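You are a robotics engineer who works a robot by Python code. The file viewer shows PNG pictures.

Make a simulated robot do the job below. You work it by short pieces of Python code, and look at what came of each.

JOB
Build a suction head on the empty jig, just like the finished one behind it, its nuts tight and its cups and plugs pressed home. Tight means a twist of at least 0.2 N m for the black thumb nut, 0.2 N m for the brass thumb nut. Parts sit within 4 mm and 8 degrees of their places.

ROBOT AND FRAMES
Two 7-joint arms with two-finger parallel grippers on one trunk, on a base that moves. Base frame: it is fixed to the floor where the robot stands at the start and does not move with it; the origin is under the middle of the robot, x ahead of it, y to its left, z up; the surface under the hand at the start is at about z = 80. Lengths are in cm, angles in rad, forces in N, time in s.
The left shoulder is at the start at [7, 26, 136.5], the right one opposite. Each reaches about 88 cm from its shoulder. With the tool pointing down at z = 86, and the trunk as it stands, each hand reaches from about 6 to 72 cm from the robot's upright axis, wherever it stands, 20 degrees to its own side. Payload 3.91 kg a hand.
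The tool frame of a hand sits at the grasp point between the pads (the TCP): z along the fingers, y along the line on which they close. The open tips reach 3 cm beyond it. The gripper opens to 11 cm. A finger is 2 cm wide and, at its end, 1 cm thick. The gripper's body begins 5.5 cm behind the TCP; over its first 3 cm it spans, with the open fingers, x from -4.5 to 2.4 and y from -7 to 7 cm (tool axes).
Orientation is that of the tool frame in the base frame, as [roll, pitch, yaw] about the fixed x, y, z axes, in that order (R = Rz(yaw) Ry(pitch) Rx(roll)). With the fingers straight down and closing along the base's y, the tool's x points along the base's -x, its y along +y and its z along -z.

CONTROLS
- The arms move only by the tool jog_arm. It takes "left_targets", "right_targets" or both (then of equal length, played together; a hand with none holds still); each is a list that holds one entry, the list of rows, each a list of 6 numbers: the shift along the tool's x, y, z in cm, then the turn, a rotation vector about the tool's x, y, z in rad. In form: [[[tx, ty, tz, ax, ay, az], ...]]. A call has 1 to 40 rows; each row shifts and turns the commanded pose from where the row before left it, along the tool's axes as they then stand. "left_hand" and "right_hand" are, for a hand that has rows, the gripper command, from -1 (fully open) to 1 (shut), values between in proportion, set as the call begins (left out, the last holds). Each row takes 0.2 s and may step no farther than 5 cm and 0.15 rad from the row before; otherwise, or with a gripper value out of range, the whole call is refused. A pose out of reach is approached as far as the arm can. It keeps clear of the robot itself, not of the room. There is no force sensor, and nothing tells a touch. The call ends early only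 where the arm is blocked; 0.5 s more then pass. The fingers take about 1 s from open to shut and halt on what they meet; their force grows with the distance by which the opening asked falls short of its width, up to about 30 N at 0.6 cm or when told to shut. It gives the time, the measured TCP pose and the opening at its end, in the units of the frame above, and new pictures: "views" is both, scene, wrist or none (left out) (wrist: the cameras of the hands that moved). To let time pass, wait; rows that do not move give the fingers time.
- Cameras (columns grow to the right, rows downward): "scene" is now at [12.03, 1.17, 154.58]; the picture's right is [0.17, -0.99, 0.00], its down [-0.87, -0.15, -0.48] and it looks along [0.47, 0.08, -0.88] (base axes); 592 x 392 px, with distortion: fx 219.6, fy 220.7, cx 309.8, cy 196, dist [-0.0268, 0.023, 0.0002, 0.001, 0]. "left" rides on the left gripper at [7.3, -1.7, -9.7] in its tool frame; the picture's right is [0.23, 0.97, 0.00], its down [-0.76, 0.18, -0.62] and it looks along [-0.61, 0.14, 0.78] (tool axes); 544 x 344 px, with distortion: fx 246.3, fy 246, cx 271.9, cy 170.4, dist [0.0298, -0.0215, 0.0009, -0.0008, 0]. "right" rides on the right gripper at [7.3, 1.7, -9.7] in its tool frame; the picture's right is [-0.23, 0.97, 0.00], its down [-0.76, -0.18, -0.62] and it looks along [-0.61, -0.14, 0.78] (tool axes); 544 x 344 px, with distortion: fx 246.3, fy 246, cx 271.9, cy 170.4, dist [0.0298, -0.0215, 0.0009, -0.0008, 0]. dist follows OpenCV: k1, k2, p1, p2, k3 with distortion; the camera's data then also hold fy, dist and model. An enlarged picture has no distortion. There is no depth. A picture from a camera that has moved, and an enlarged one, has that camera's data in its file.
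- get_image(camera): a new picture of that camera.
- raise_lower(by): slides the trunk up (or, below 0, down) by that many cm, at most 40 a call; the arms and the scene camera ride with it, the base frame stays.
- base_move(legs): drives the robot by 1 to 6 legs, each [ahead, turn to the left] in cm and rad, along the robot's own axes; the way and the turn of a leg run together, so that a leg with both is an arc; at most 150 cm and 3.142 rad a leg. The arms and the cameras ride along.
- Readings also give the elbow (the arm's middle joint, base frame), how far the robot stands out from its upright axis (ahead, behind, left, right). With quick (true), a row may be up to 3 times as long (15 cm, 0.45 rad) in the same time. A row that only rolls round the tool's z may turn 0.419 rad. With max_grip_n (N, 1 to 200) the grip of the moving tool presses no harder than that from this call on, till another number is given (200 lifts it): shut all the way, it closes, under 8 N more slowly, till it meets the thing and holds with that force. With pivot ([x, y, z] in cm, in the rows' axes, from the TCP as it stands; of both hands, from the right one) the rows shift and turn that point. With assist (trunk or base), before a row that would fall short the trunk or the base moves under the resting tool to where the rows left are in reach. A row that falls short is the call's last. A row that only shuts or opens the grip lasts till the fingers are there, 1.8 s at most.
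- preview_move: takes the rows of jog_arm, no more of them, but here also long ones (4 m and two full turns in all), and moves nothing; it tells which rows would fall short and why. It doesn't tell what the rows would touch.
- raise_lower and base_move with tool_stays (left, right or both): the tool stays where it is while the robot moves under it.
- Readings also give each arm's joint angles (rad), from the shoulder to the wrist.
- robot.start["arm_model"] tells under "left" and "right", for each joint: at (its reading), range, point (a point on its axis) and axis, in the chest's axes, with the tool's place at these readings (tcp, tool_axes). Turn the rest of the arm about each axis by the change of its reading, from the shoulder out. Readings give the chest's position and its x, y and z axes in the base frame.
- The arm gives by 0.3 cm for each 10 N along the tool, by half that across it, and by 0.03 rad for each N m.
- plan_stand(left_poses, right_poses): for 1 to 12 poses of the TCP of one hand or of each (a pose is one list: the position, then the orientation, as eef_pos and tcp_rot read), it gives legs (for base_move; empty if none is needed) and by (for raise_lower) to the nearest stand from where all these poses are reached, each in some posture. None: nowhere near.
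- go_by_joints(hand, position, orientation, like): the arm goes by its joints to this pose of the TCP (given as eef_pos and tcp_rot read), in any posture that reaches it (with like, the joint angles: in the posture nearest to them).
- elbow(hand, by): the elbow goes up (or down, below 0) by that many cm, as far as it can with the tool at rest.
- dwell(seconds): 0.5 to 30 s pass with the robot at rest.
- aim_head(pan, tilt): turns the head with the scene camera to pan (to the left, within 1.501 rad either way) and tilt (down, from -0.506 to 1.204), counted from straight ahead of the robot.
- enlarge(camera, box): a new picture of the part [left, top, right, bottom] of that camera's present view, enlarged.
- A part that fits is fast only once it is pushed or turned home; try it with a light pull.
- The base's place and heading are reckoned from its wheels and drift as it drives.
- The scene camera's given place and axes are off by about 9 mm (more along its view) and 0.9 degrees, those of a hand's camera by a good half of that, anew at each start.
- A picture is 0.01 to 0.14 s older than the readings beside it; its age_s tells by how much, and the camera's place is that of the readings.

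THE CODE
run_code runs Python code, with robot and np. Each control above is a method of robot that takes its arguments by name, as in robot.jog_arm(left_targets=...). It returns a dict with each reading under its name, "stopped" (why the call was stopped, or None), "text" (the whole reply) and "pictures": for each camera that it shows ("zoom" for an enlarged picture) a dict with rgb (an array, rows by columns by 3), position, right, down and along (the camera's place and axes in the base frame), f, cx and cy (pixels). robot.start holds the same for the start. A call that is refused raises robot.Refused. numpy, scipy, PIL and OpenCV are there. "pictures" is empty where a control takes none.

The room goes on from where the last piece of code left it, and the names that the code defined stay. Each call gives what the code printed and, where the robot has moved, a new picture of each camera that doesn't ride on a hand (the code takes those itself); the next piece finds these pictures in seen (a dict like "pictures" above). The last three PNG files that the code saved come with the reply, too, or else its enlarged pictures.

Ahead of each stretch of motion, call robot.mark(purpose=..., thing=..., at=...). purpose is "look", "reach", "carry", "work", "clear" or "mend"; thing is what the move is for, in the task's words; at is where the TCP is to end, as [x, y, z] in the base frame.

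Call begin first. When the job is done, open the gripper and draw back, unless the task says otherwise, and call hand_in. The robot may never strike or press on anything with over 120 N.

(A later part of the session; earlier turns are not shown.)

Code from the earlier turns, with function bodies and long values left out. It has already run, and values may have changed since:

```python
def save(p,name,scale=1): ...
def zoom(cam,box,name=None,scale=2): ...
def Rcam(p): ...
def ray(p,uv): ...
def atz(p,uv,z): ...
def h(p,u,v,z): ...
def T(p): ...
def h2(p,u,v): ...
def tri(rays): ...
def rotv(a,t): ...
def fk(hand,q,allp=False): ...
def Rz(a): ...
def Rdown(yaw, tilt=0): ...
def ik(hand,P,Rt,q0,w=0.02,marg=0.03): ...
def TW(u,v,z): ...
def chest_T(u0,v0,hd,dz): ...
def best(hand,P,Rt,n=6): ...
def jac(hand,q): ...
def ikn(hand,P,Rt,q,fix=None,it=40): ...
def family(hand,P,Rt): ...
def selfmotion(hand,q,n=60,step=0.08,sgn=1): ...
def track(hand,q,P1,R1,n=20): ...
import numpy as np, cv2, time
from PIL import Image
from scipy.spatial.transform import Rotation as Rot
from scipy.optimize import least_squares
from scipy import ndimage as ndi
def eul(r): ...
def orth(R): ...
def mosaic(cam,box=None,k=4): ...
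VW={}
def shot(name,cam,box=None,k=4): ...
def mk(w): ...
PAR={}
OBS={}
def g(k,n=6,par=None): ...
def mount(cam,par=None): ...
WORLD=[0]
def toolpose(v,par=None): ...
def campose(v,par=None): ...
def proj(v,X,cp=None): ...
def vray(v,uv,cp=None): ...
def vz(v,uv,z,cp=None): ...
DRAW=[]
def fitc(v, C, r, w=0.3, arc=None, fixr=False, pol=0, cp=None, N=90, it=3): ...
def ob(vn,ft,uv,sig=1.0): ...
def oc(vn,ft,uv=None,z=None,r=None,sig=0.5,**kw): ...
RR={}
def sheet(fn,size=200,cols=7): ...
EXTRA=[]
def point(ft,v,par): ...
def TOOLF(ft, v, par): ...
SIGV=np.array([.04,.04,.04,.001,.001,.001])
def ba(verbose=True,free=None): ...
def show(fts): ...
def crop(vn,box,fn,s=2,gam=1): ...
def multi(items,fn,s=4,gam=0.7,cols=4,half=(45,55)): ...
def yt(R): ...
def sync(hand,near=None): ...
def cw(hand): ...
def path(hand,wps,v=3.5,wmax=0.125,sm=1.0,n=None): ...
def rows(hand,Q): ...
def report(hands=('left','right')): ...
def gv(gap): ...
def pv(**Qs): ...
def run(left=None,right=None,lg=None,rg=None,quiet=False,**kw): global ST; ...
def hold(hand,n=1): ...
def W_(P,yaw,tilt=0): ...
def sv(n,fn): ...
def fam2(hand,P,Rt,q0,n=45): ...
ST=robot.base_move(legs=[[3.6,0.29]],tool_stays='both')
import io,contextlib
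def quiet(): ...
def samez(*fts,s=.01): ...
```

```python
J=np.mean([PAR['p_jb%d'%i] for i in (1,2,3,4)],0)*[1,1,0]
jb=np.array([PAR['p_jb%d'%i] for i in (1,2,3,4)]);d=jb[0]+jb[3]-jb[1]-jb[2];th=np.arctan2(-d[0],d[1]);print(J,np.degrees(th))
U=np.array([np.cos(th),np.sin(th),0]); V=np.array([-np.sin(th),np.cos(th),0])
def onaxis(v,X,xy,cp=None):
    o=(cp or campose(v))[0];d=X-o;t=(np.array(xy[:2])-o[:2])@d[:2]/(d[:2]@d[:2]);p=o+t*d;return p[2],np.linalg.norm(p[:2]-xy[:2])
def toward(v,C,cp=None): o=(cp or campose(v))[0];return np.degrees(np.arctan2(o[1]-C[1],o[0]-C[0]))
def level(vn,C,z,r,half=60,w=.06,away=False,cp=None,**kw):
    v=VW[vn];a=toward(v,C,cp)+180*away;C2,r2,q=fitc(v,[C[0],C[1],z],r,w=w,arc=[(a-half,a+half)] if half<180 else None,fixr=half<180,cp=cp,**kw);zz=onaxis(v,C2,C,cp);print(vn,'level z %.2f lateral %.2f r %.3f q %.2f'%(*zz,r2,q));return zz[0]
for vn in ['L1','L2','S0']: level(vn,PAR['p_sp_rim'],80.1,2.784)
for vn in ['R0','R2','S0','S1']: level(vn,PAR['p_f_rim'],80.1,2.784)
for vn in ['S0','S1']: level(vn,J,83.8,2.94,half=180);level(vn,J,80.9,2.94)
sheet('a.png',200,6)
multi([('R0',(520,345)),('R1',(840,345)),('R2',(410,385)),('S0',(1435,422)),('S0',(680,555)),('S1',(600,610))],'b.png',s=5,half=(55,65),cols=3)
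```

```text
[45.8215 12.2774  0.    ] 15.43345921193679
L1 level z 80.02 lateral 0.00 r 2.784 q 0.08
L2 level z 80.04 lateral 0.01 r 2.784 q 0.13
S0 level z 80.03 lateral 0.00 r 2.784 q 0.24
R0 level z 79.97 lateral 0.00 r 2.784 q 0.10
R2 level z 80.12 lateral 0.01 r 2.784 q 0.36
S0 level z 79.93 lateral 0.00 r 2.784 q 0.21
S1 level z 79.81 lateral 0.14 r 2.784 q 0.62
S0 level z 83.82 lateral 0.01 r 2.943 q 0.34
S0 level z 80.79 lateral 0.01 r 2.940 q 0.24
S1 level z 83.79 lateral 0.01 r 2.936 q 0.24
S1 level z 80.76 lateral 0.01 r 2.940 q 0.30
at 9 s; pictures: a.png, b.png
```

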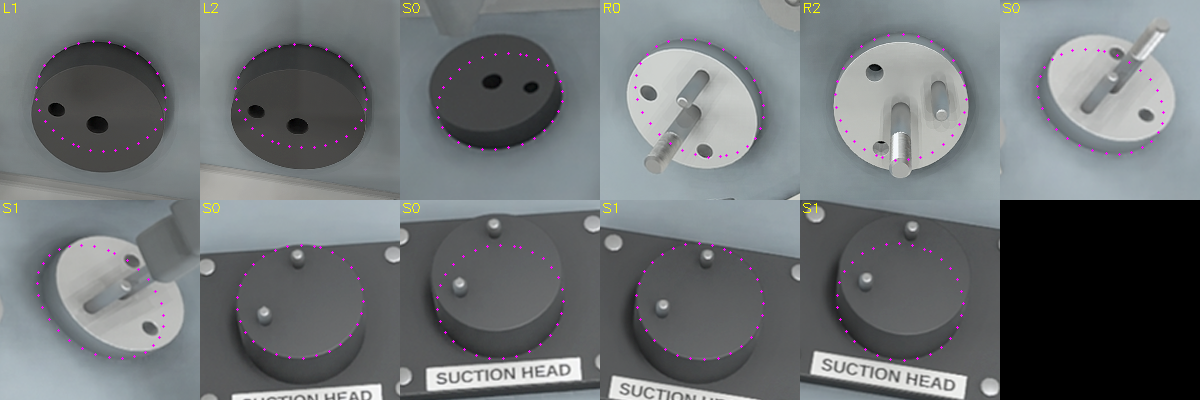

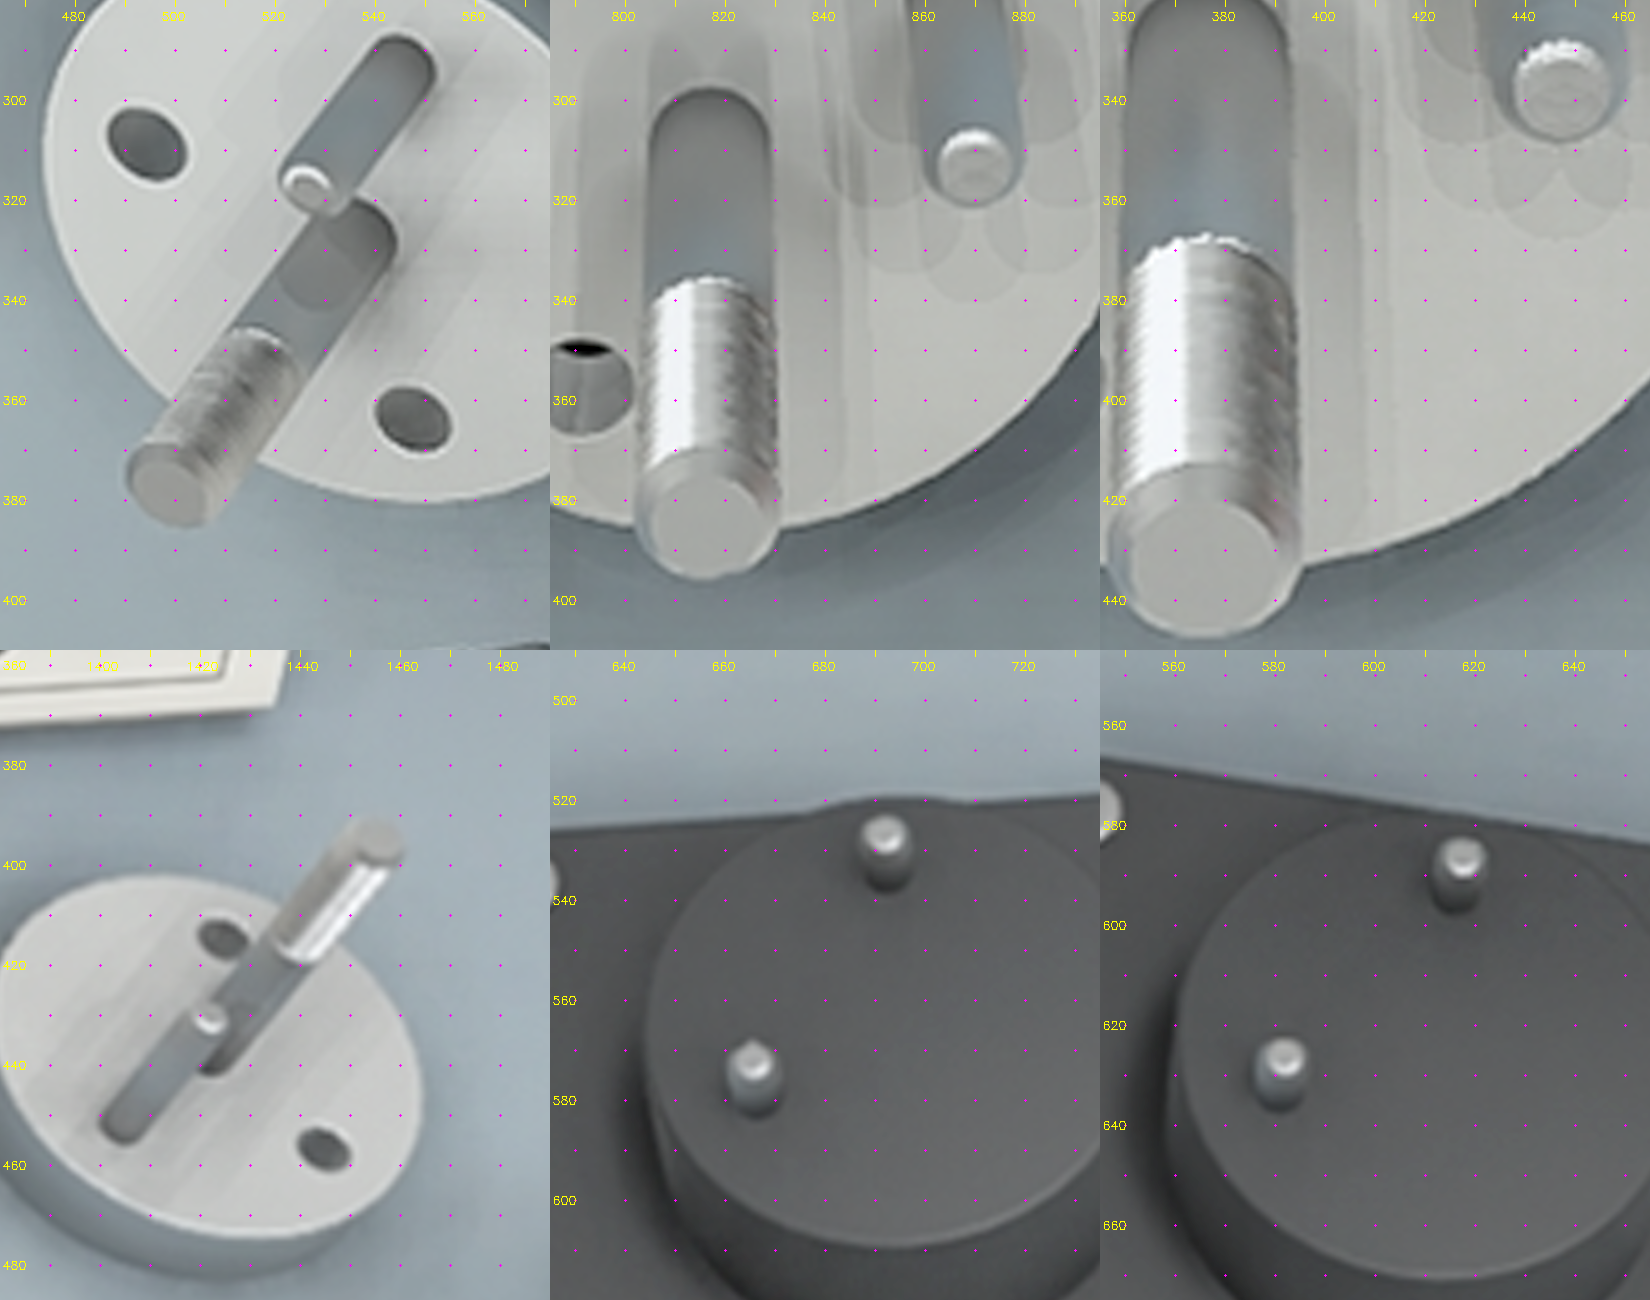

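```python
for vn,a,b in [('R0',(499,377.5),(526.5,317.5)),('R1',(816.3,385),(870,313.3)),('R2',(376,433),(447.3,338.6)),('S0',(1454,395),(1422,430.3))]:
    ob(vn,'f_st',a,1);ob(vn,'f_dt',b,1)
ob('S0','jp1',(691.5,526),.7);ob('S0','jp2',(665.5,571.5),.7);ob('S1','jp1',(617.5,585.7),.7);ob('S1','jp2',(581.8,625.7),.7)
def jc(p): return np.mean([p['p_jb%d'%i] for i in (1,2,3,4)],0)
EXTRA+= [lambda p:(p['p_jtop']-jc(p))[:2]/.02, lambda p:(p['p_jp1'][2]-p['p_jtop'][2]-.8)/.15,samez('jp1','jp2'),lambda p:(p['p_f_st']-p['p_f_rim'])[:2]/.02]
ba();show(['f_st','f_dt','f_rim','f_h1','f_h2','jp1','jp2','jtop'])
def pol(d): return np.round([np.hypot(d[0],d[1]),np.degrees(np.arctan2(d[1],d[0])),d[2]],3)
for f in ['f_st','f_dt','f_h1','f_h2']: print(f,pol(PAR['p_'+f]-PAR['p_f_rim']))
for f in ['jp1','jp2']: print(f,pol(PAR['p_'+f]-PAR['p_jtop']))
for vn,a,b in [('S0',(692.2,533.3),(666,578.3)),('S1',(616.3,592.5),(581,632.2))]:
    print([pol(vz(VW[vn],x,PAR['p_jtop'][2])-PAR['p_jtop']) for x in (a,b)])
print(np.degrees(th),pol(PAR['p_sp_d']-PAR['p_sp_c']))
```

```text
BA cost 53.3, obs 266, par 193
g_screw [ 2.3031  4.5814  2.5143 -6.329 ] [0.0337 0.0177 0.0101 0.0593]
g_tip [0.9532 2.97   0.0268] [0.0107 0.0467 0.0175]
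m_left [-0.2547  0.3266  0.6258  0.0046  0.0006 -0.0038] [0.0346 0.0116 0.0627 0.0024 0.0011 0.0007]
m_right [-0.2518 -0.9251  0.2297  0.0029 -0.0033 -0.0064] [0.0344 0.0104 0.0623 0.0021 0.0011 0.0007]
m_scene [ 0.4649  0.4456  1.3996  0.009   0.0128 -0.0229] [0.1193 0.1618 0.0942 0.0021 0.0014 0.0011]
s_0 [-0.0228  0.023   0.0028] [0.041  0.0622 0.0008]
f_st [ 65.25 -31.75  86.08] T [  7.01 -47.61  86.08] sd [0.06 0.04 0.09] r []
f_dt [ 63.85 -30.62  83.82] T [  5.96 -46.15  83.82] sd [0.06 0.04 0.1 ] r []
f_rim [ 65.24 -31.75  81.1 ] T [  7.01 -47.61  81.1 ] sd [0.06 0.04 0.1 ] r [2.781 2.776 2.789 2.781]
f_h1 [ 67.12 -32.07  81.1 ] T [  8.73 -48.42  81.1 ] sd [0.06 0.04 0.1 ] r [0.31  0.347 0.351 0.35  0.328]
f_h2 [ 64.04 -33.23  81.1 ] T [  5.45 -48.71  81.1 ] sd [0.06 0.04 0.1 ] r [0.324 0.348 0.342 0.349 0.332]
jp1 [47.82 12.84 84.61] T [ 2.08  0.01 84.61] sd [0.11 0.06 0.19] r []
jp2 [44.61 13.66 84.61] T [-0.8   1.65 84.61] sd [0.1  0.06 0.19] r []
jtop [45.82 12.28 83.8 ] T [-0.   0.  83.8] sd [0.07 0.05 0.13] r [2.941 2.936]
f_st [ 0.007 74.538  4.977]
f_dt [  1.801 140.875   2.712]
f_h1 [ 1.903 -9.68   0.   ]
f_h2 [   1.905 -129.218   -0.   ]
jp1 [ 2.08  15.576  0.81 ]
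jp2 [  1.834 131.187   0.81 ]
[array([ 2.044, 16.181,  0.   ]), array([  1.873, 131.476,   0.   ])]
[array([ 2.014, 15.254,  0.   ]), array([  1.858, 132.794,   0.   ])]
15.43345921193679 [  1.797 -88.94    0.   ]
at 9 s; pictures: none, as the robot has not moved
```

```python
def err(hand): return np.array(ST[hand+'_eef_pos'])-cw(hand)[:3]
fl=PAR['p_f_rim'].copy();yaw=cw('right')[3]
G=np.array([fl[0],fl[1],83.3])-err('right')*[1,1,0]
Q=path('right',[W_(G+[0,0,5],yaw),W_(G,yaw)],v=[2.5,1.6])
robot.mark(purpose='reach',thing='flange',at=[float(x) for x in G])
if pv(right=Q): run(right=Q)
shot('R3','right',[170,70,380,200],k=4);sv('R3','a.png')
for ft in ['f_h2','f_rim']: oc('R3',ft,w=.4 if ft!='f_rim' else .08,sig=1)
sheet('b.png')
```

```text
preview {'right': 8} every row is in reach
right P [ 65.28 -31.68  84.12] T [  7.06 -47.55  84.12] err [0.11 0.23 0.82] [-0.011 -0.011 -0.003] gap 7.61 q [1.258, 0.747, -2.084, 1.117, -0.819, 0.07, 1.768] elbowT [-10. -51. 126.]
t 11.2 chest [2.81, 0.62, 136.77] stopped: None
R3 f_h2 [ 64.09 -33.29  81.1 ] r 0.334 q 1.11
R3 f_rim [ 65.25 -31.76  81.1 ] r 2.779 q 2.02
at 11 s; pictures: scene, a.png, b.png
```

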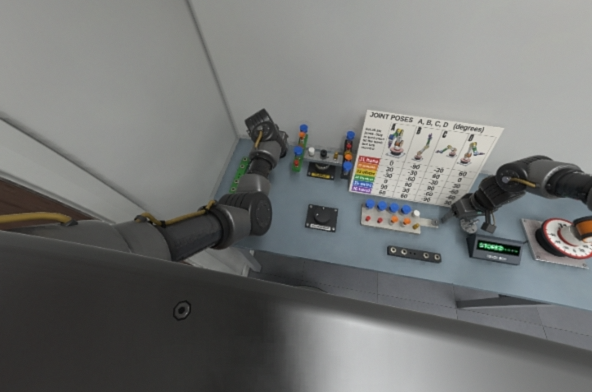

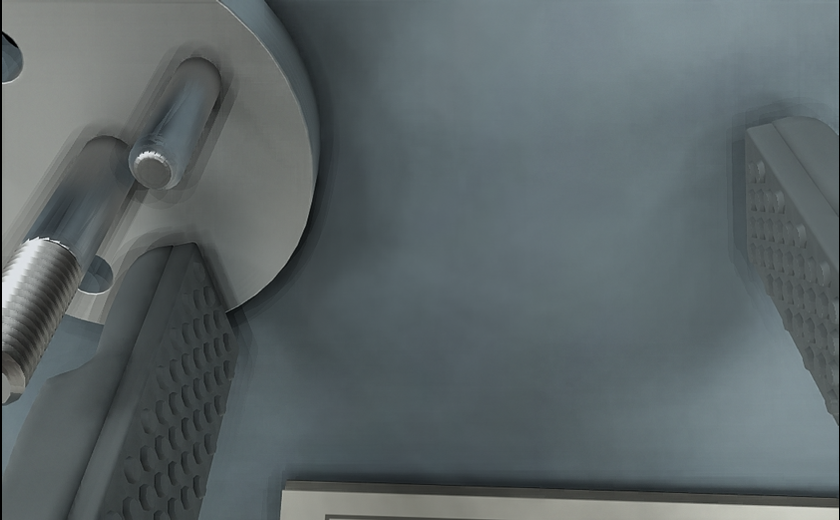

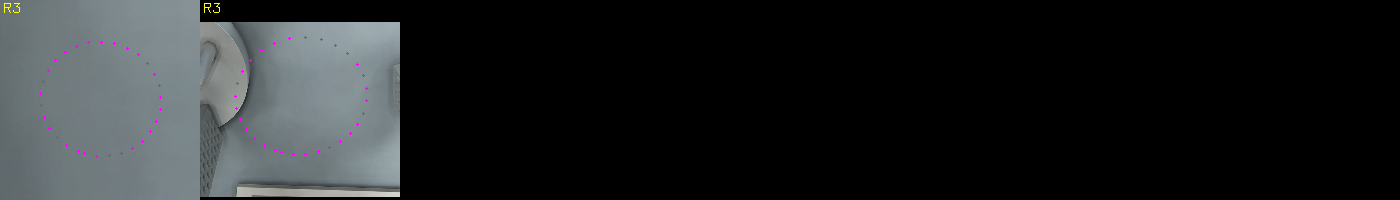

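```python
for k in [k for k in OBS if k[0]=='R3']: del OBS[k]
print(ST['text']);print(np.array(rows('right',Q)).round(2) if False else Q.round(2))
shot('R3','right',[0,0,544,250],k=3);sv('R3','a.png')
shot('S2','scene',[350,150,530,270],k=6);sv('S2','b.png')
save(seen['scene'],'c.png',2)
```

```text
time_s: 11.2
left_eef_pos: [62.99, 39.68, 88.78]
left_tcp_rot: [-3.14, 0.452, -2.97]
left_finger_gap: 7.04
left_joint angles: [0.588, -0.232, 0.225, 1.098, 0.546, -1.138, -0.775]
left_elbow: [27.81, 25.59, 107.61]
right_eef_pos: [65.28, -31.68, 84.12]
right_tcp_rot: [-3.127, 0.004, -2.619]
right_finger_gap: 7.61
right_joint angles: [1.258, 0.747, -2.084, 1.117, -0.819, 0.07, 1.768]
right_elbow: [49.44, -39.19, 126.21]
right joints allow a turn about the tool's z of: [1.571, -4.887]
trunk travel left (down, up): [-87.7, 6.3]
robot x, y, heading: [3.01, 0.69, 0.256]
stands out: [70.3, 28.4, 33.1, 57.3]
chest position: [2.81, 0.62, 136.77]
chest axes: [[0.9677, 0.2522, 0.0019], [-0.2522, 0.9677, -0.0018], [-0.0023, 0.0013, 1.0]]
head pan, tilt: [0.166, 1.075]
[[ 62.66 -31.89  93.71   0.53   0.  ]
 [ 63.48 -31.9   91.94   0.53   0.  ]
 [ 64.48 -31.9   89.77   0.53   0.  ]
 [ 65.13 -31.91  87.84   0.53   0.  ]
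 [ 65.17 -31.91  86.28   0.53   0.  ]
 [ 65.17 -31.91  84.76   0.53   0.  ]
 [ 65.17 -31.91  83.5    0.53   0.  ]
 [ 65.17 -31.91  83.3    0.53   0.  ]]
at 11 s; pictures: a.png, b.png, c.png
```

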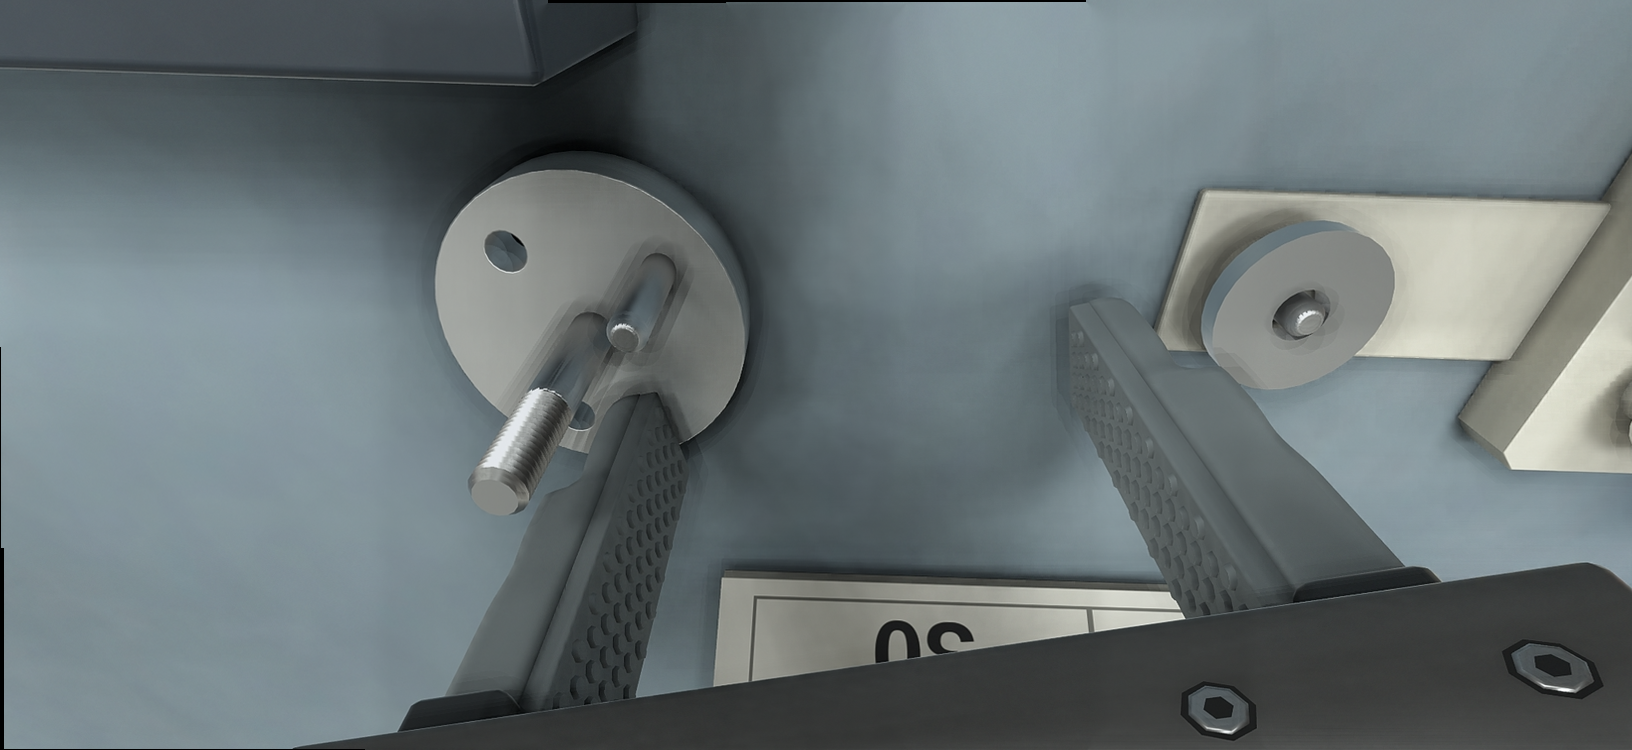

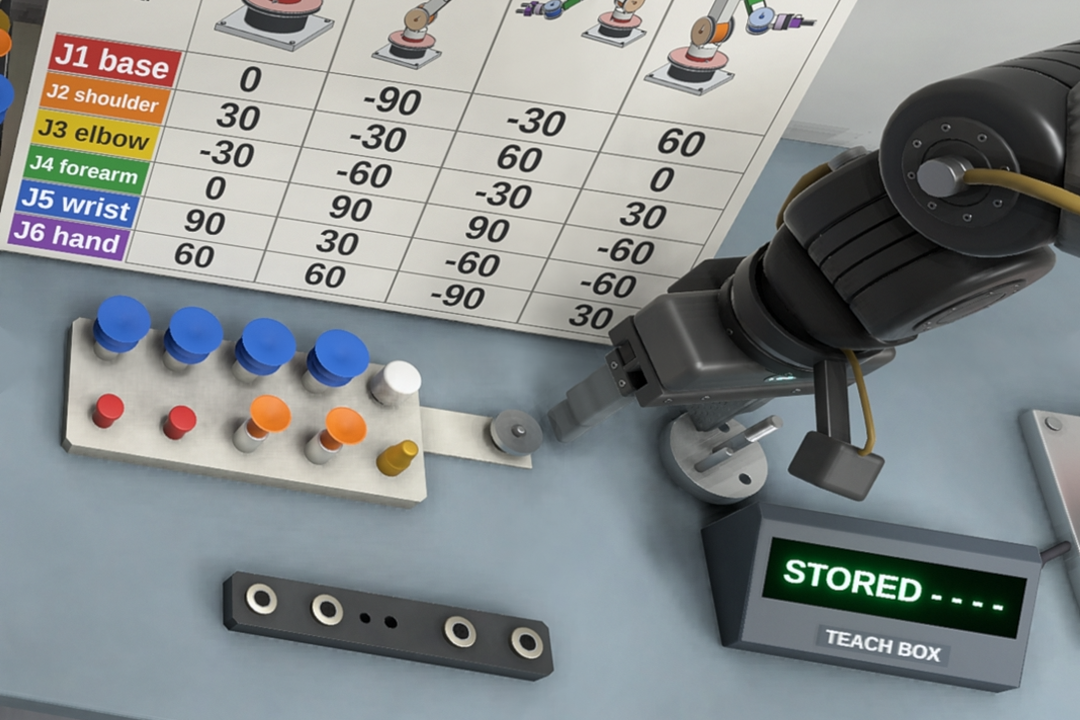

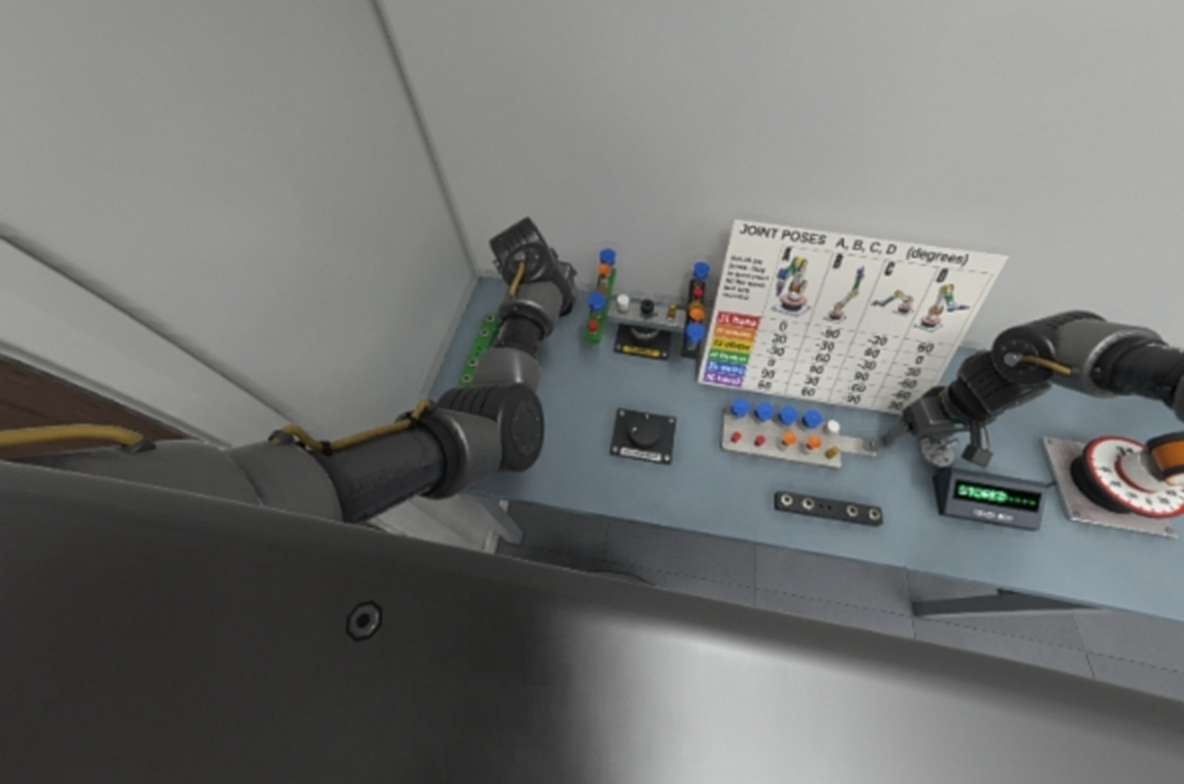

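```python
v=VW['R3']
Cw,_,_=fitc(v,PAR['p_wash'],1.39,w=.15);print('washer now',Cw,PAR['p_wash'])
C,r_,q_=fitc(v,vz(v,(591,312),81.1),2.785,w=.08,arc=[(60,320)]);print(C,T(C),r_,q_)
H,r_,q_=fitc(v,vz(v,(505,251),81.1),.35,w=.3);print(H,r_,q_,pol(H-C))
print('dowel',pol(vz(v,(622,338),83.81)-C),'stud',pol(vz(v,(496,496),86.08)-C))
Cs,r_,q_=fitc(VW['S2'],C,2.785,w=.08,arc=[(120,300)]);print('scene',Cs,r_)
P,R=toolpose(v);print('in tool',R.T@(C-P))
sheet('a.png',300,4)
# teach box corners
for nm,a,b in [('box top left',(536,84),(762,503))]:
    X,e=tri([vray(v,a),vray(VW['S2'],b)]);print(nm,X,T(X),e)
print('box foot',T(vz(v,(636,32),80)),T(vz(VW['S2'],(701,530),80)),T(vz(VW['S2'],(723,646),80)))
print('box top right',T(vz(VW['S2'],(1040,547),X[2])),T(vz(v,(0,69),X[2])))
```

```text
washer now [ 61.3309 -25.4467  81.8202] [ 61.3867 -25.3717  81.8202]
[ 65.2434 -36.8418  81.1   ] [  5.65   -52.5166  81.1   ] 2.785304626168515 1.1208212126531056
[ 64.5448 -38.4417  81.1   ] 0.3528945275976234 0.1272962146368924 [   1.746 -113.588    0.   ]
dowel [  1.504 141.638   2.71 ] stud [0.297 0.97  4.98 ]
scene [ 65.5359 -36.8364  81.1   ] 2.783415280905073
in tool [ 2.6202 -4.4102  3.0742]
box top left [ 60.7839 -37.0393  85.0057] [  1.2987 -51.5202  85.0057] [0.10692392915360488, 0.10692392915362547]
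box foot [  1.4415 -51.4859  80.    ] [  1.2957 -51.4884  80.    ] [ -5.5328 -51.4953  80.    ]
box top right [  1.2626 -66.3362  85.0057] [  1.411  -56.9676  85.0057]
at 11 s; pictures: a.png
```

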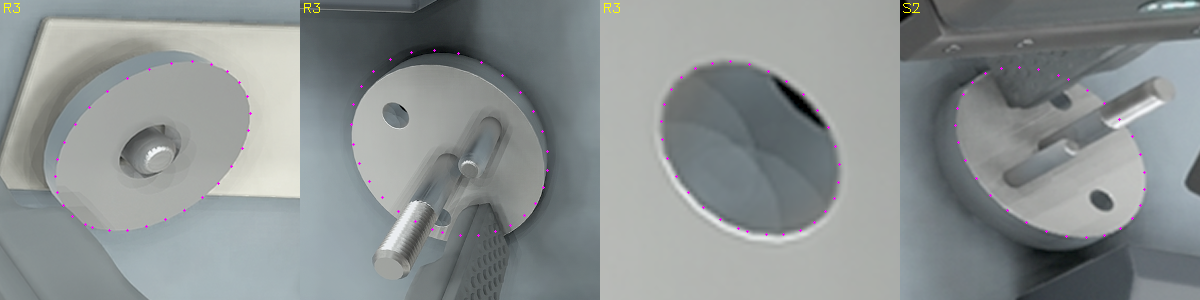

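```python
fl=np.array([65.53,-36.84,81.1]);w=cw('right');yaw=w[3];Rt=Rdown(yaw);e=np.array([.07,.15,0])
G=np.array([fl[0],fl[1],85.8])-e
mid=G-Rt[:,0]*2.3
Q=path('right',[W_([w[0],w[1],85.8],yaw),W_(mid+Rt[:,1]*1.0,yaw),W_(G,yaw)],v=[1.5,1.8,1.8],sm=.7)
robot.mark(purpose='mend',thing='flange',at=[float(x) for x in G])
if pv(right=Q): run(right=Q)
shot('R4','right',[150,20,400,190],k=3);sv('R4','a.png')
```

```text
preview {'right': 7} every row is in reach
right P [ 65.51 -36.86  85.66] T [  5.9  -52.61  85.66] err [ 0.05  0.13 -0.14] [-0.    -0.001 -0.001] gap 7.61 q [1.297, 0.836, -2.115, 1.114, -0.812, 0.131, 1.684] elbowT [-12. -53. 128.]
t 13.1 chest [3.19, 0.38, 136.7] stopped: None
at 13 s; pictures: scene, a.png
```

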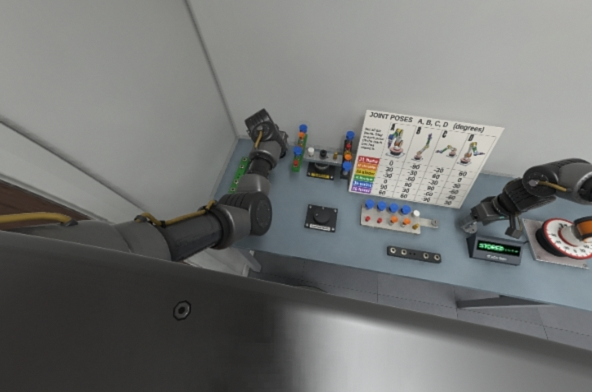

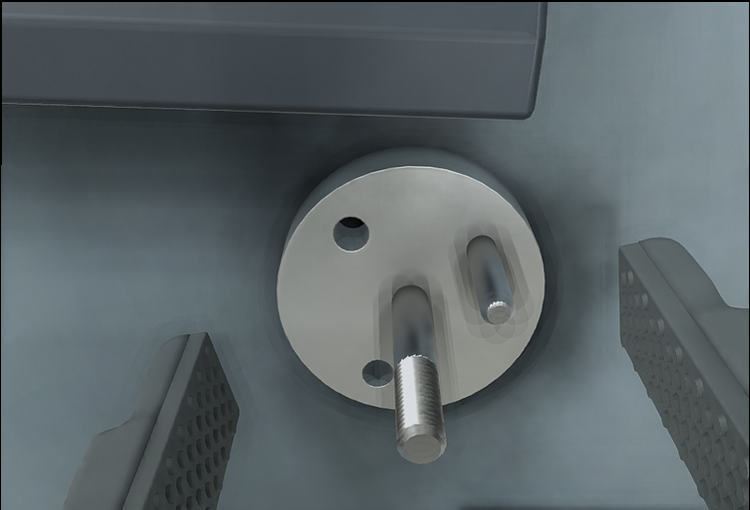

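```python
v=VW['R4']
C,r_,q_=fitc(v,fl,2.785,w=.06,arc=[(60,340)]);print(C,r_,q_)
for uv in [(351,234),(377,373)]:
    H,r_,q_=fitc(v,vz(v,uv,81.1),.35,w=.3);print(H,r_,q_,pol(H-C))
print('dowel',pol(vz(v,(498,313),83.81)-C),'stud',pol(vz(v,(421,447),86.08)-C))
DRAW.clear()
if np.linalg.norm(C-fl)<0.4:
    G=np.array([C[0],C[1],83.3])-err('right')
    Q=path('right',[W_(G,yaw)],v=1.3,sm=.6)
    robot.mark(purpose='reach',thing='flange',at=[float(x) for x in G])
    run(right=Q)
    if abs(ST['right_eef_pos'][2]-83.3)<.25:
        run(right=hold('right'),rg=1)
        shot('R5','right',[170,60,400,220],k=4);sv('R5','a.png')
```

```text
[ 65.6031 -36.8444  81.1   ] 2.773746625058797 0.30069997148412403
[ 64.5693 -38.4344  81.1   ] 0.34976807715875324 0.19994400373002746 [   1.897 -123.032    0.   ]
[ 67.4941 -36.9521  81.1   ] 0.34909031977995986 0.191556236253085 [ 1.894 -3.258  0.   ]
dowel [  1.785 147.523   2.71 ] stud [   0.03  -127.162    4.98 ]
right P [ 65.43 -36.83  83.34] T [  5.83 -52.55  83.34] err [-0.12  0.14 -0.1 ] [-0.    -0.001 -0.002] gap 7.61 q [1.236, 0.794, -2.108, 1.03, -0.773, 0.154, 1.67] elbowT [-12. -52. 126.]
t 14.0 chest [3.15, 0.48, 136.72] stopped: None
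right P [ 65.57 -36.88  83.41] T [  5.95 -52.64  83.41] err [ 0.02  0.09 -0.03] [-0.003 -0.    -0.002] gap 5.49 q [1.234, 0.796, -2.108, 1.028, -0.773, 0.154, 1.669] elbowT [-12. -52. 126.]
t 15.2 chest [3.15, 0.49, 136.72] stopped: None
at 15 s; pictures: scene, a.png
```

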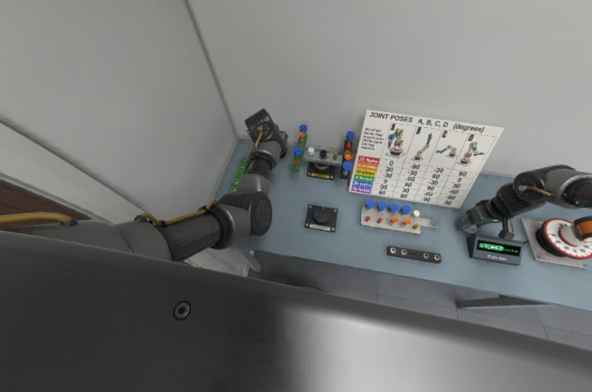

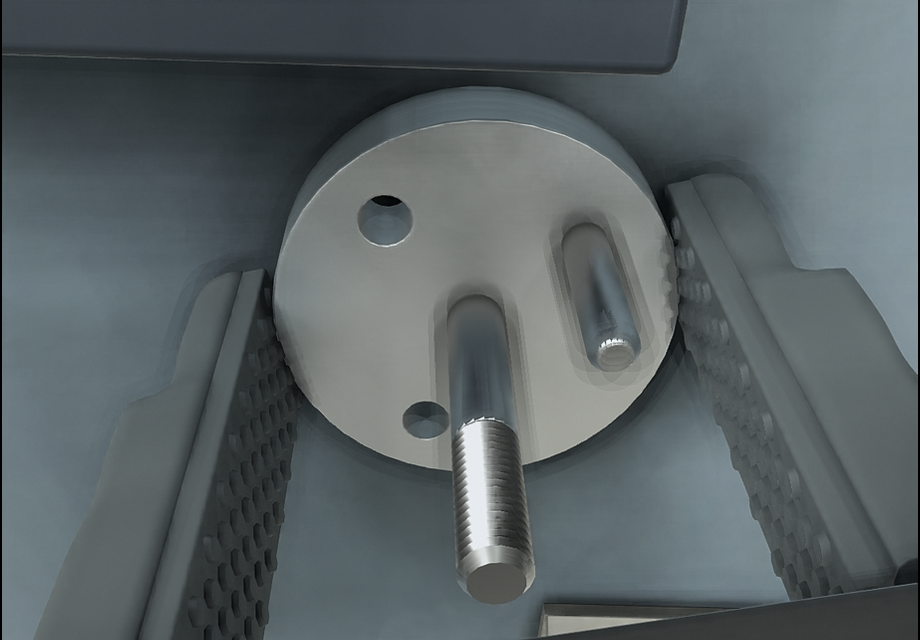

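```python
SIGV[:]=[.07,.07,.07,.001,.001,.001]
LIB4=r'''
def edges(v,cp,P,R,c,r,W,arc=None,pol=0,N=None,mask=None):
    if 'sm' not in v: v['sm']=cv2.GaussianBlur(v['rgb'],(0,0),0.8)
    N=N or int(np.clip(r*40,24,100))
    an=np.linspace(0,2*np.pi,N,endpoint=False) if arc is None else np.concatenate([np.radians(np.linspace(a,b,max(4,int(N*(b-a)/360)))) for a,b in arc])
    D=np.stack([np.cos(an),np.sin(an),0*an],1);X=np.array(c)+r*D;Tn=np.stack([-np.sin(an),np.cos(an),0*an],1)
    return edgepts(v,cp,P,R,X,Tn,D,W,pol,mask)
def edgepts(v,cp,P,R,X,Tn,D,W,pol=0,mask=None):
    uv=proj(v,X@R.T+P,cp);t=proj(v,(X+.001*Tn)@R.T+P,cp)-uv;t/=np.linalg.norm(t,axis=1)[:,None];n=np.stack([t[:,1],-t[:,0]],1)
    n*=np.sign(((proj(v,(X+.001*D)@R.T+P,cp)-uv)*n).sum(1))[:,None]
    s=np.arange(-W-2,W+2.01,.5);S=(uv[:,None]+n[:,None]*s[None,:,None]).astype(np.float32)
    pr=cv2.remap(v['sm'],S[...,0],S[...,1],cv2.INTER_CUBIC).astype(float);pr=ndi.gaussian_filter1d(pr,1.5,axis=1,order=1,mode='nearest')
    gm=np.linalg.norm(pr,axis=2) if pol==0 else np.maximum(pol*pr.sum(2),0)
    i=gm[:,3:-3].argmax(1)+3;a=np.arange(len(X));y0,y1,y2=gm[a,i-1],gm[a,i],gm[a,i+1]
    off=np.clip(.5*(y0-y2)/(y0-2*y1+y2-1e-9),-1,1);E=uv+n*(s[i]+off*.5)[:,None]
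    H_,W_=v['rgb'].shape[:2];ok=(y1>.2*np.median(y1))&(uv[:,0]>W+5)&(uv[:,1]>W+5)&(uv[:,0]<W_-W-5)&(uv[:,1]<H_-W-5)
    if mask is not None: ok&=mask(uv)
    return X[ok],n[ok],E[ok]
def fitmodel(v,M,P,R,Ws=(12,6,3,2),sig=(3,3,3,.2,.2,.3),cp=None,draw=True,mask=None,verbose=True):
    # M: list of dict(c,r[,arc,pol,w]) circles or dict(a,b,n) lines, or dict(c,uv) points; sig: prior on the shift and turn (world axes)
    cp=cp or campose(v);P0=np.array(P,float);R0=np.array(R);x=np.zeros(6);sig=np.array(sig,float)
    for W in Ws:
        P,R=P0+x[:3],mk(x[3:])@R0;Es=[]
        for m in M:
            if 'uv' in m: X=np.array([m['c']]*2,float);n=np.eye(2);E=np.array([m['uv']]*2,float);w=m.get('w',3)
            elif 'a' in m:
                a,b=np.array(m['a'],float),np.array(m['b'],float);N=int(np.clip(np.linalg.norm(b-a)*8,6,60));X=a+np.linspace(0,1,N)[:,None]*(b-a)
                X,n,E=edgepts(v,cp,P,R,X,np.array([(b-a)/np.linalg.norm(b-a)]*N),np.array([m['n']]*N,float),W,m.get('pol',0),mask);w=m.get('w',1)
            else:
                arc=m.get('arc')
                if 'side' in m:
                    d=R.T@(cp[0]-P)-np.array(m['c']);a=np.degrees(np.arctan2(d[1],d[0]))+(180 if m['side']<0 else 0);arc=[(a-abs(m['side']),a+abs(m['side']))]
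                X,n,E=edges(v,cp,P,R,m['c'],m['r'],min(W,max(2,.6*m['r']*v['f']/np.linalg.norm(P-cp[0]))),arc,m.get('pol',0),mask=mask);w=m.get('w',1)
            Es.append((X,n,E,np.full(len(X),float(w))))
        X,n,E,w=[np.concatenate([e[i] for e in Es]) for i in range(4)]
        sc=max(.6,W/4)
        def f(x,raw=False):
            e=((proj(v,X@(mk(x[3:])@R0).T+P0+x[:3],cp)-E)*n).sum(1)
            if raw: return e
            return np.r_[w*np.sign(e)*sc*np.sqrt(np.log1p((e/sc)**2))/2.0,x/sig]
        s=least_squares(f,x,x_scale=[1,1,1,.1,.1,.1]);x=s.x
    e=f(x,True);P,R=P0+x[:3],mk(x[3:])@R0
    if verbose:
        i=0;out=[]
        for m,q in zip(M,Es): k=len(q[0]);out.append('%d:%.1f/%.1f'%(k,np.median(e[i:i+k]) if k else 0,np.median(abs(e[i:i+k])) if k else 0));i+=k
        print('fit',v['name'],'P',P.round(3),'rpy',np.degrees(Rot.from_matrix(R).as_euler('xyz')).round(2),'sd',np.sqrt(np.diag(np.linalg.inv(s.jac.T@s.jac))).round(3),' '.join(out))
    if draw: OVER.setdefault(v['name'],[]).append(proj(v,X@R.T+P,cp))
    return P,R
OVER={}
def over(vn,fn,gam=.75,pts=None,s=1):
    im=(255*(VW[vn]['rgb']/255.)**gam).astype(np.uint8)
    if s!=1: im=cv2.resize(im,None,fx=s,fy=s,interpolation=cv2.INTER_CUBIC)
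    for a in OVER.pop(vn,[]):
        for p in a: cv2.circle(im,(int(round((p[0]+.5)*s-.5)),int(round((p[1]+.5)*s-.5))),1,(255,0,255),-1)
    if pts is not None:
        for p in pts: cv2.circle(im,(int(round((p[0]+.5)*s-.5)),int(round((p[1]+.5)*s-.5))),1,(0,255,0),-1)
    Image.fromarray(im).save(fn)
def ring(c,r,n=40): a=np.linspace(0,2*np.pi,n,endpoint=False);return np.array(c)+r*np.stack([np.cos(a),np.sin(a),0*a],1)
def intool(v,P,R): Pt,Rt=toolpose(v);return Rt.T@(P-Pt),Rt.T@R
def fromtool(v,h): Pt,Rt=toolpose(v);return Pt+Rt@h[0],Rt@h[1]
def toolfor(h,P,R): Rt=R@h[1].T;return P-Rt@h[0],Rt
'''
exec(LIB4)
c120=np.array([np.cos(2*np.pi/3),np.sin(2*np.pi/3),0])*1.9
MF=[dict(c=[0,0,0],r=2.785),dict(c=[1.9,0,0],r=.35),dict(c=c120,r=.35),dict(c=[0,0,4.98],r=.28,side=-120),dict(c=[0,-1.8,2.71],r=.18,side=-110),dict(c=[0,0,-1.1],r=2.785,side=45,w=.5)]
Pf,Rf=fitmodel(VW['R5'],MF,C,Rz(np.radians(-123)),Ws=(14,8,4,2,2));over('R5','a.png')
HF=intool(VW['R5'],Pf,Rf);print(HF)
RJ=Rz(th);Pt,Rt=toolfor(HF,J+[0,0,83.8+1.1],RJ);print(Pt,yt(Rt),Rt[:,2])
yawp=yt(Rt)[0]%(2*np.pi);w=cw('right')
Q=path('right',[W_(w[:3]+[0,0,6],w[3]),W_(TW(5,-42,93),w[3]+.35),W_(Pt+[0,0,6.5]-5*V,yawp-.3),W_(Pt+[0,0,5],yawp)],v=[2.2,3.2,3.2,2.2])
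pv(right=Q)
```

```text
fit R5 P [ 65.637 -36.859  81.174] rpy [  -0.42   -0.34 -123.09] sd [0.008 0.005 0.014 0.002 0.002 0.004] 95:0.1/0.2 24:-0.1/0.2 24:-0.0/0.2 15:-0.7/0.7 14:-1.0/1.3 25:-1.4/1.4
(array([-0.0704, -0.0095,  2.2362]), array([[ 0.8917, -0.4526, -0.0076],
       [-0.4526, -0.8917, -0.0065],
       [-0.0038,  0.0093, -1.    ]]))
[45.9023 12.2364 87.1355] (np.float64(2.9412175611490285), np.float64(0.0075693198051796804)) [-0.0061  0.0079 -1.    ]
preview {'right': 25} every row is in reach
at 15 s; pictures: scene, a.png
```

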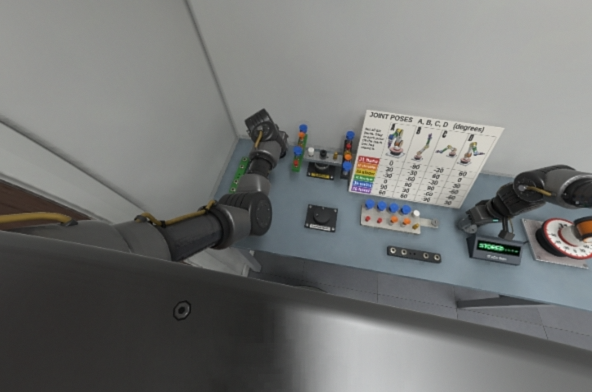

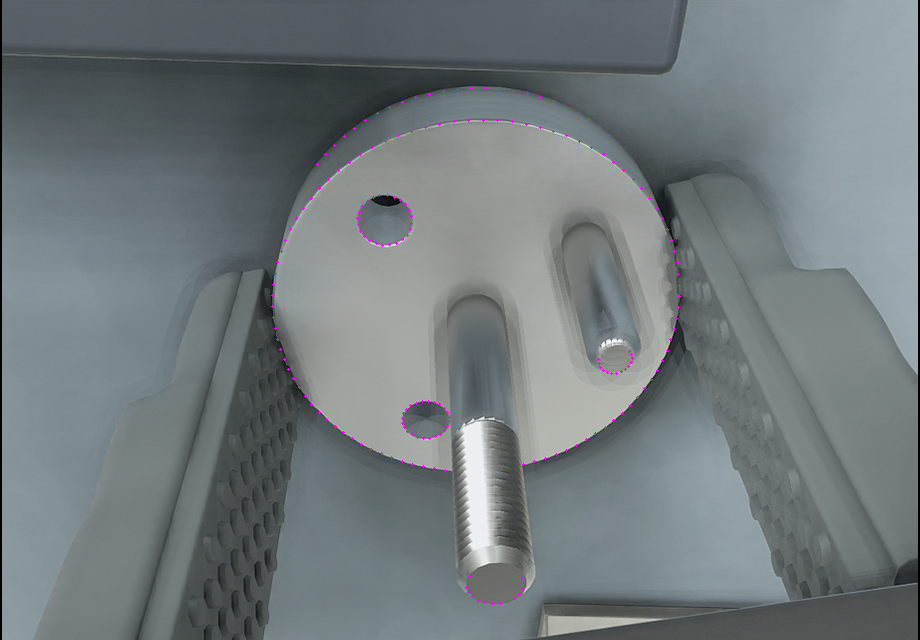

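```python
robot.mark(purpose='carry',thing='flange',at=[float(x) for x in Pt])
run(right=Q)
shot('R6','right',[110,0,430,220],k=4);sv('R6','a.png')
shot('S3','scene',[285,175,375,240],k=6);sv('S3','b.png')
```

```text
right P [45.76 12.54 91.81] T [ 0.01  0.27 91.81] err [-0.14  0.3  -0.33] [-0.001  0.    -0.002] gap 5.49 q [1.484, -0.134, -2.166, 1.506, -0.986, -0.049, 0.536] elbowT [ -0. -19. 132.]
t 20.7 chest [3.18, 0.47, 136.69] stopped: None
at 21 s; pictures: scene, a.png, b.png
```

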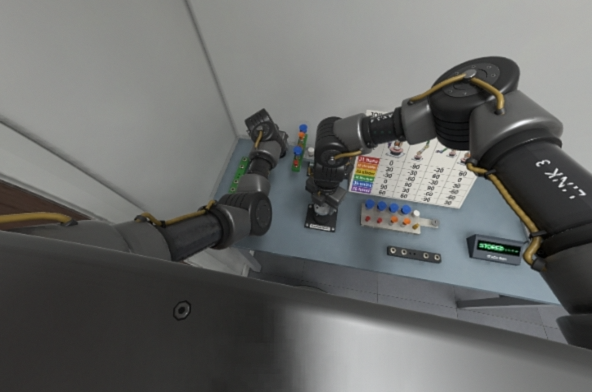

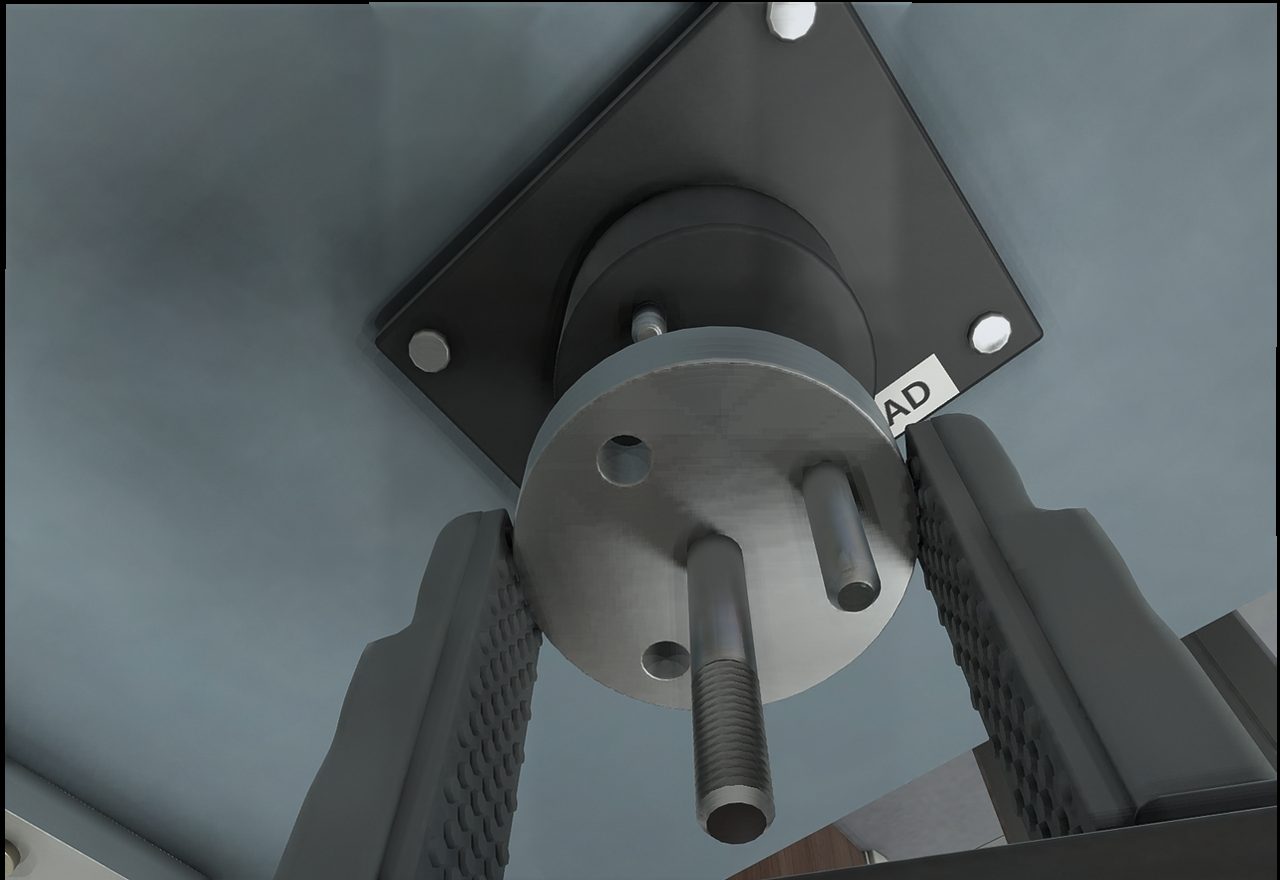

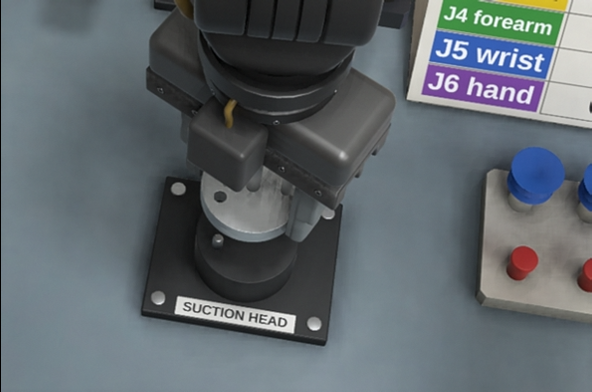

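```python
v=VW['R6']
for ft in ['jb1','jb2','jb3']: oc('R6',ft,w=.5,sig=1)
a=toward(v,J);oc('R6','jtop',w=.08,arc=[(a-80,a+80)],sig=2,fixr=True)
sheet('b.png',300,4);ba()
show(['jb1','jb2','jb3','jb4','jtop','jp1','jp2'])
multi([('R6',(650,325))],'c.png',s=8,half=(45,45),cols=1,gam=.5)
MF[3]['c']=[0,0,5.0];MF[4]['c']=[0,-1.8,2.7]
Pf,Rf=fitmodel(v,MF,*fromtool(v,HF),Ws=(6,3,2,2));print(intool(v,Pf,Rf),HF)
J=jc(PAR)*[1,1,0]
pts=np.vstack([ring(J+RJ@[1.9,0,83.8],.3,16),ring(J+RJ@[1.9,0,84.8],.18,12),ring(J+[0,0,83.8],2.95,60),ring(J+[0,0,80.8],2.95,60)])
over('R6','a.png',.6,proj(v,pts))
```

```text
R6 jb1 [47.8  17.67 81.07] r 0.423 q 0.29
numpy/_core/fromnumeric.py:3860: RuntimeWarning: Mean of empty slice.
  return _methods._mean(a, axis=axis, dtype=dtype,
numpy/_core/_methods.py:144: RuntimeWarning: invalid value encountered in scalar divide
  ret = ret.dtype.type(ret / rcount)
R6 jb2 [1109.95 -474.94   81.07] r 1164.814 q nan
R6 jb3 [43.34  6.99 81.07] r 0.378 q 0.20
R6 jtop [46.1 12.1 83.8] r 2.957 q 1.21
BA cost 5741.0, obs 274, par 199
  big S0 jb2 [-37.1  77.9]
  big S1 jb1 [ 3.  -0.1]
  big S1 jb2 [-53.6  70.5]
  big S0 jtop [-10.    2.7]
  big S1 jtop [-9.4  2.1]
  big R6 jb2 [  182.6 -1626.3]
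  big R6 jtop [ 19.9 157.9]
g_screw [ 2.3164  4.592   2.5201 -6.3622] [0.0361 0.0181 0.0103 0.059 ]
g_tip [0.9575 2.9725 0.0425] [0.0107 0.0475 0.0167]
m_left [-0.2295  0.3268  0.5853  0.0047  0.0002 -0.0036] [0.0378 0.0119 0.0614 0.0026 0.0012 0.0008]
m_right [-0.2294 -0.921   0.1868  0.0034 -0.0037 -0.0066] [0.0378 0.0108 0.0611 0.0023 0.0011 0.0007]
m_scene [ 0.2198  0.4665  1.3423  0.0088  0.0147 -0.0227] [0.1365 0.1842 0.1149 0.0023 0.0015 0.0011]
s_0 [-0.0943  0.0862  0.0025] [0.0594 0.0747 0.001 ]
jb1 [47.97 17.57 81.23] T [ 3.48  4.53 81.23] sd [0.06 0.06 0.09] r [0.421 0.423 0.421]
jb2 [44.69 10.03 81.23] T [-1.69 -1.86 81.23] sd [0.36 0.2  0.09] r [ 0.413  0.403 21.694]
jb3 [43.53  6.92 81.23] T [-3.64 -4.55 81.23] sd [0.06 0.06 0.09] r [0.41  0.408 0.376]
jb4 [41.01 15.77 81.22] T [-3.71  4.65 81.22] sd [0.07 0.07 0.09] r [0.414 0.414]
jtop [44.33 12.53 86.12] T [-1.37  0.65 86.12] sd [0.1  0.07 0.22] r [2.843 2.835 2.766]
jp1 [46.61 12.61 86.85] T [ 0.85  0.11 86.85] sd [0.13 0.07 0.26] r []
jp2 [43.5  13.41 86.85] T [-1.94  1.71 86.85] sd [0.12 0.07 0.26] r []
fit R6 P [45.793 12.502 89.57 ] rpy [-0.43 -0.41 15.68] sd [0.009 0.006 0.014 0.003 0.002 0.005] 99:0.1/0.4 24:-0.7/0.8 24:-0.6/0.6 16:-0.9/0.9 11:-0.1/0.6 25:-2.0/2.0
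(array([-0.0883, -0.0231,  2.2571]), array([[ 0.889 , -0.4577, -0.0095],
       [-0.4578, -0.8891, -0.0028],
       [-0.0072,  0.0068, -1.    ]])) (array([-0.0704, -0.0095,  2.2362]), array([[ 0.8917, -0.4526, -0.0076],
       [-0.4526, -0.8917, -0.0065],
       [-0.0038,  0.0093, -1.    ]]))
at 21 s; pictures: b.png, c.png, a.png
```

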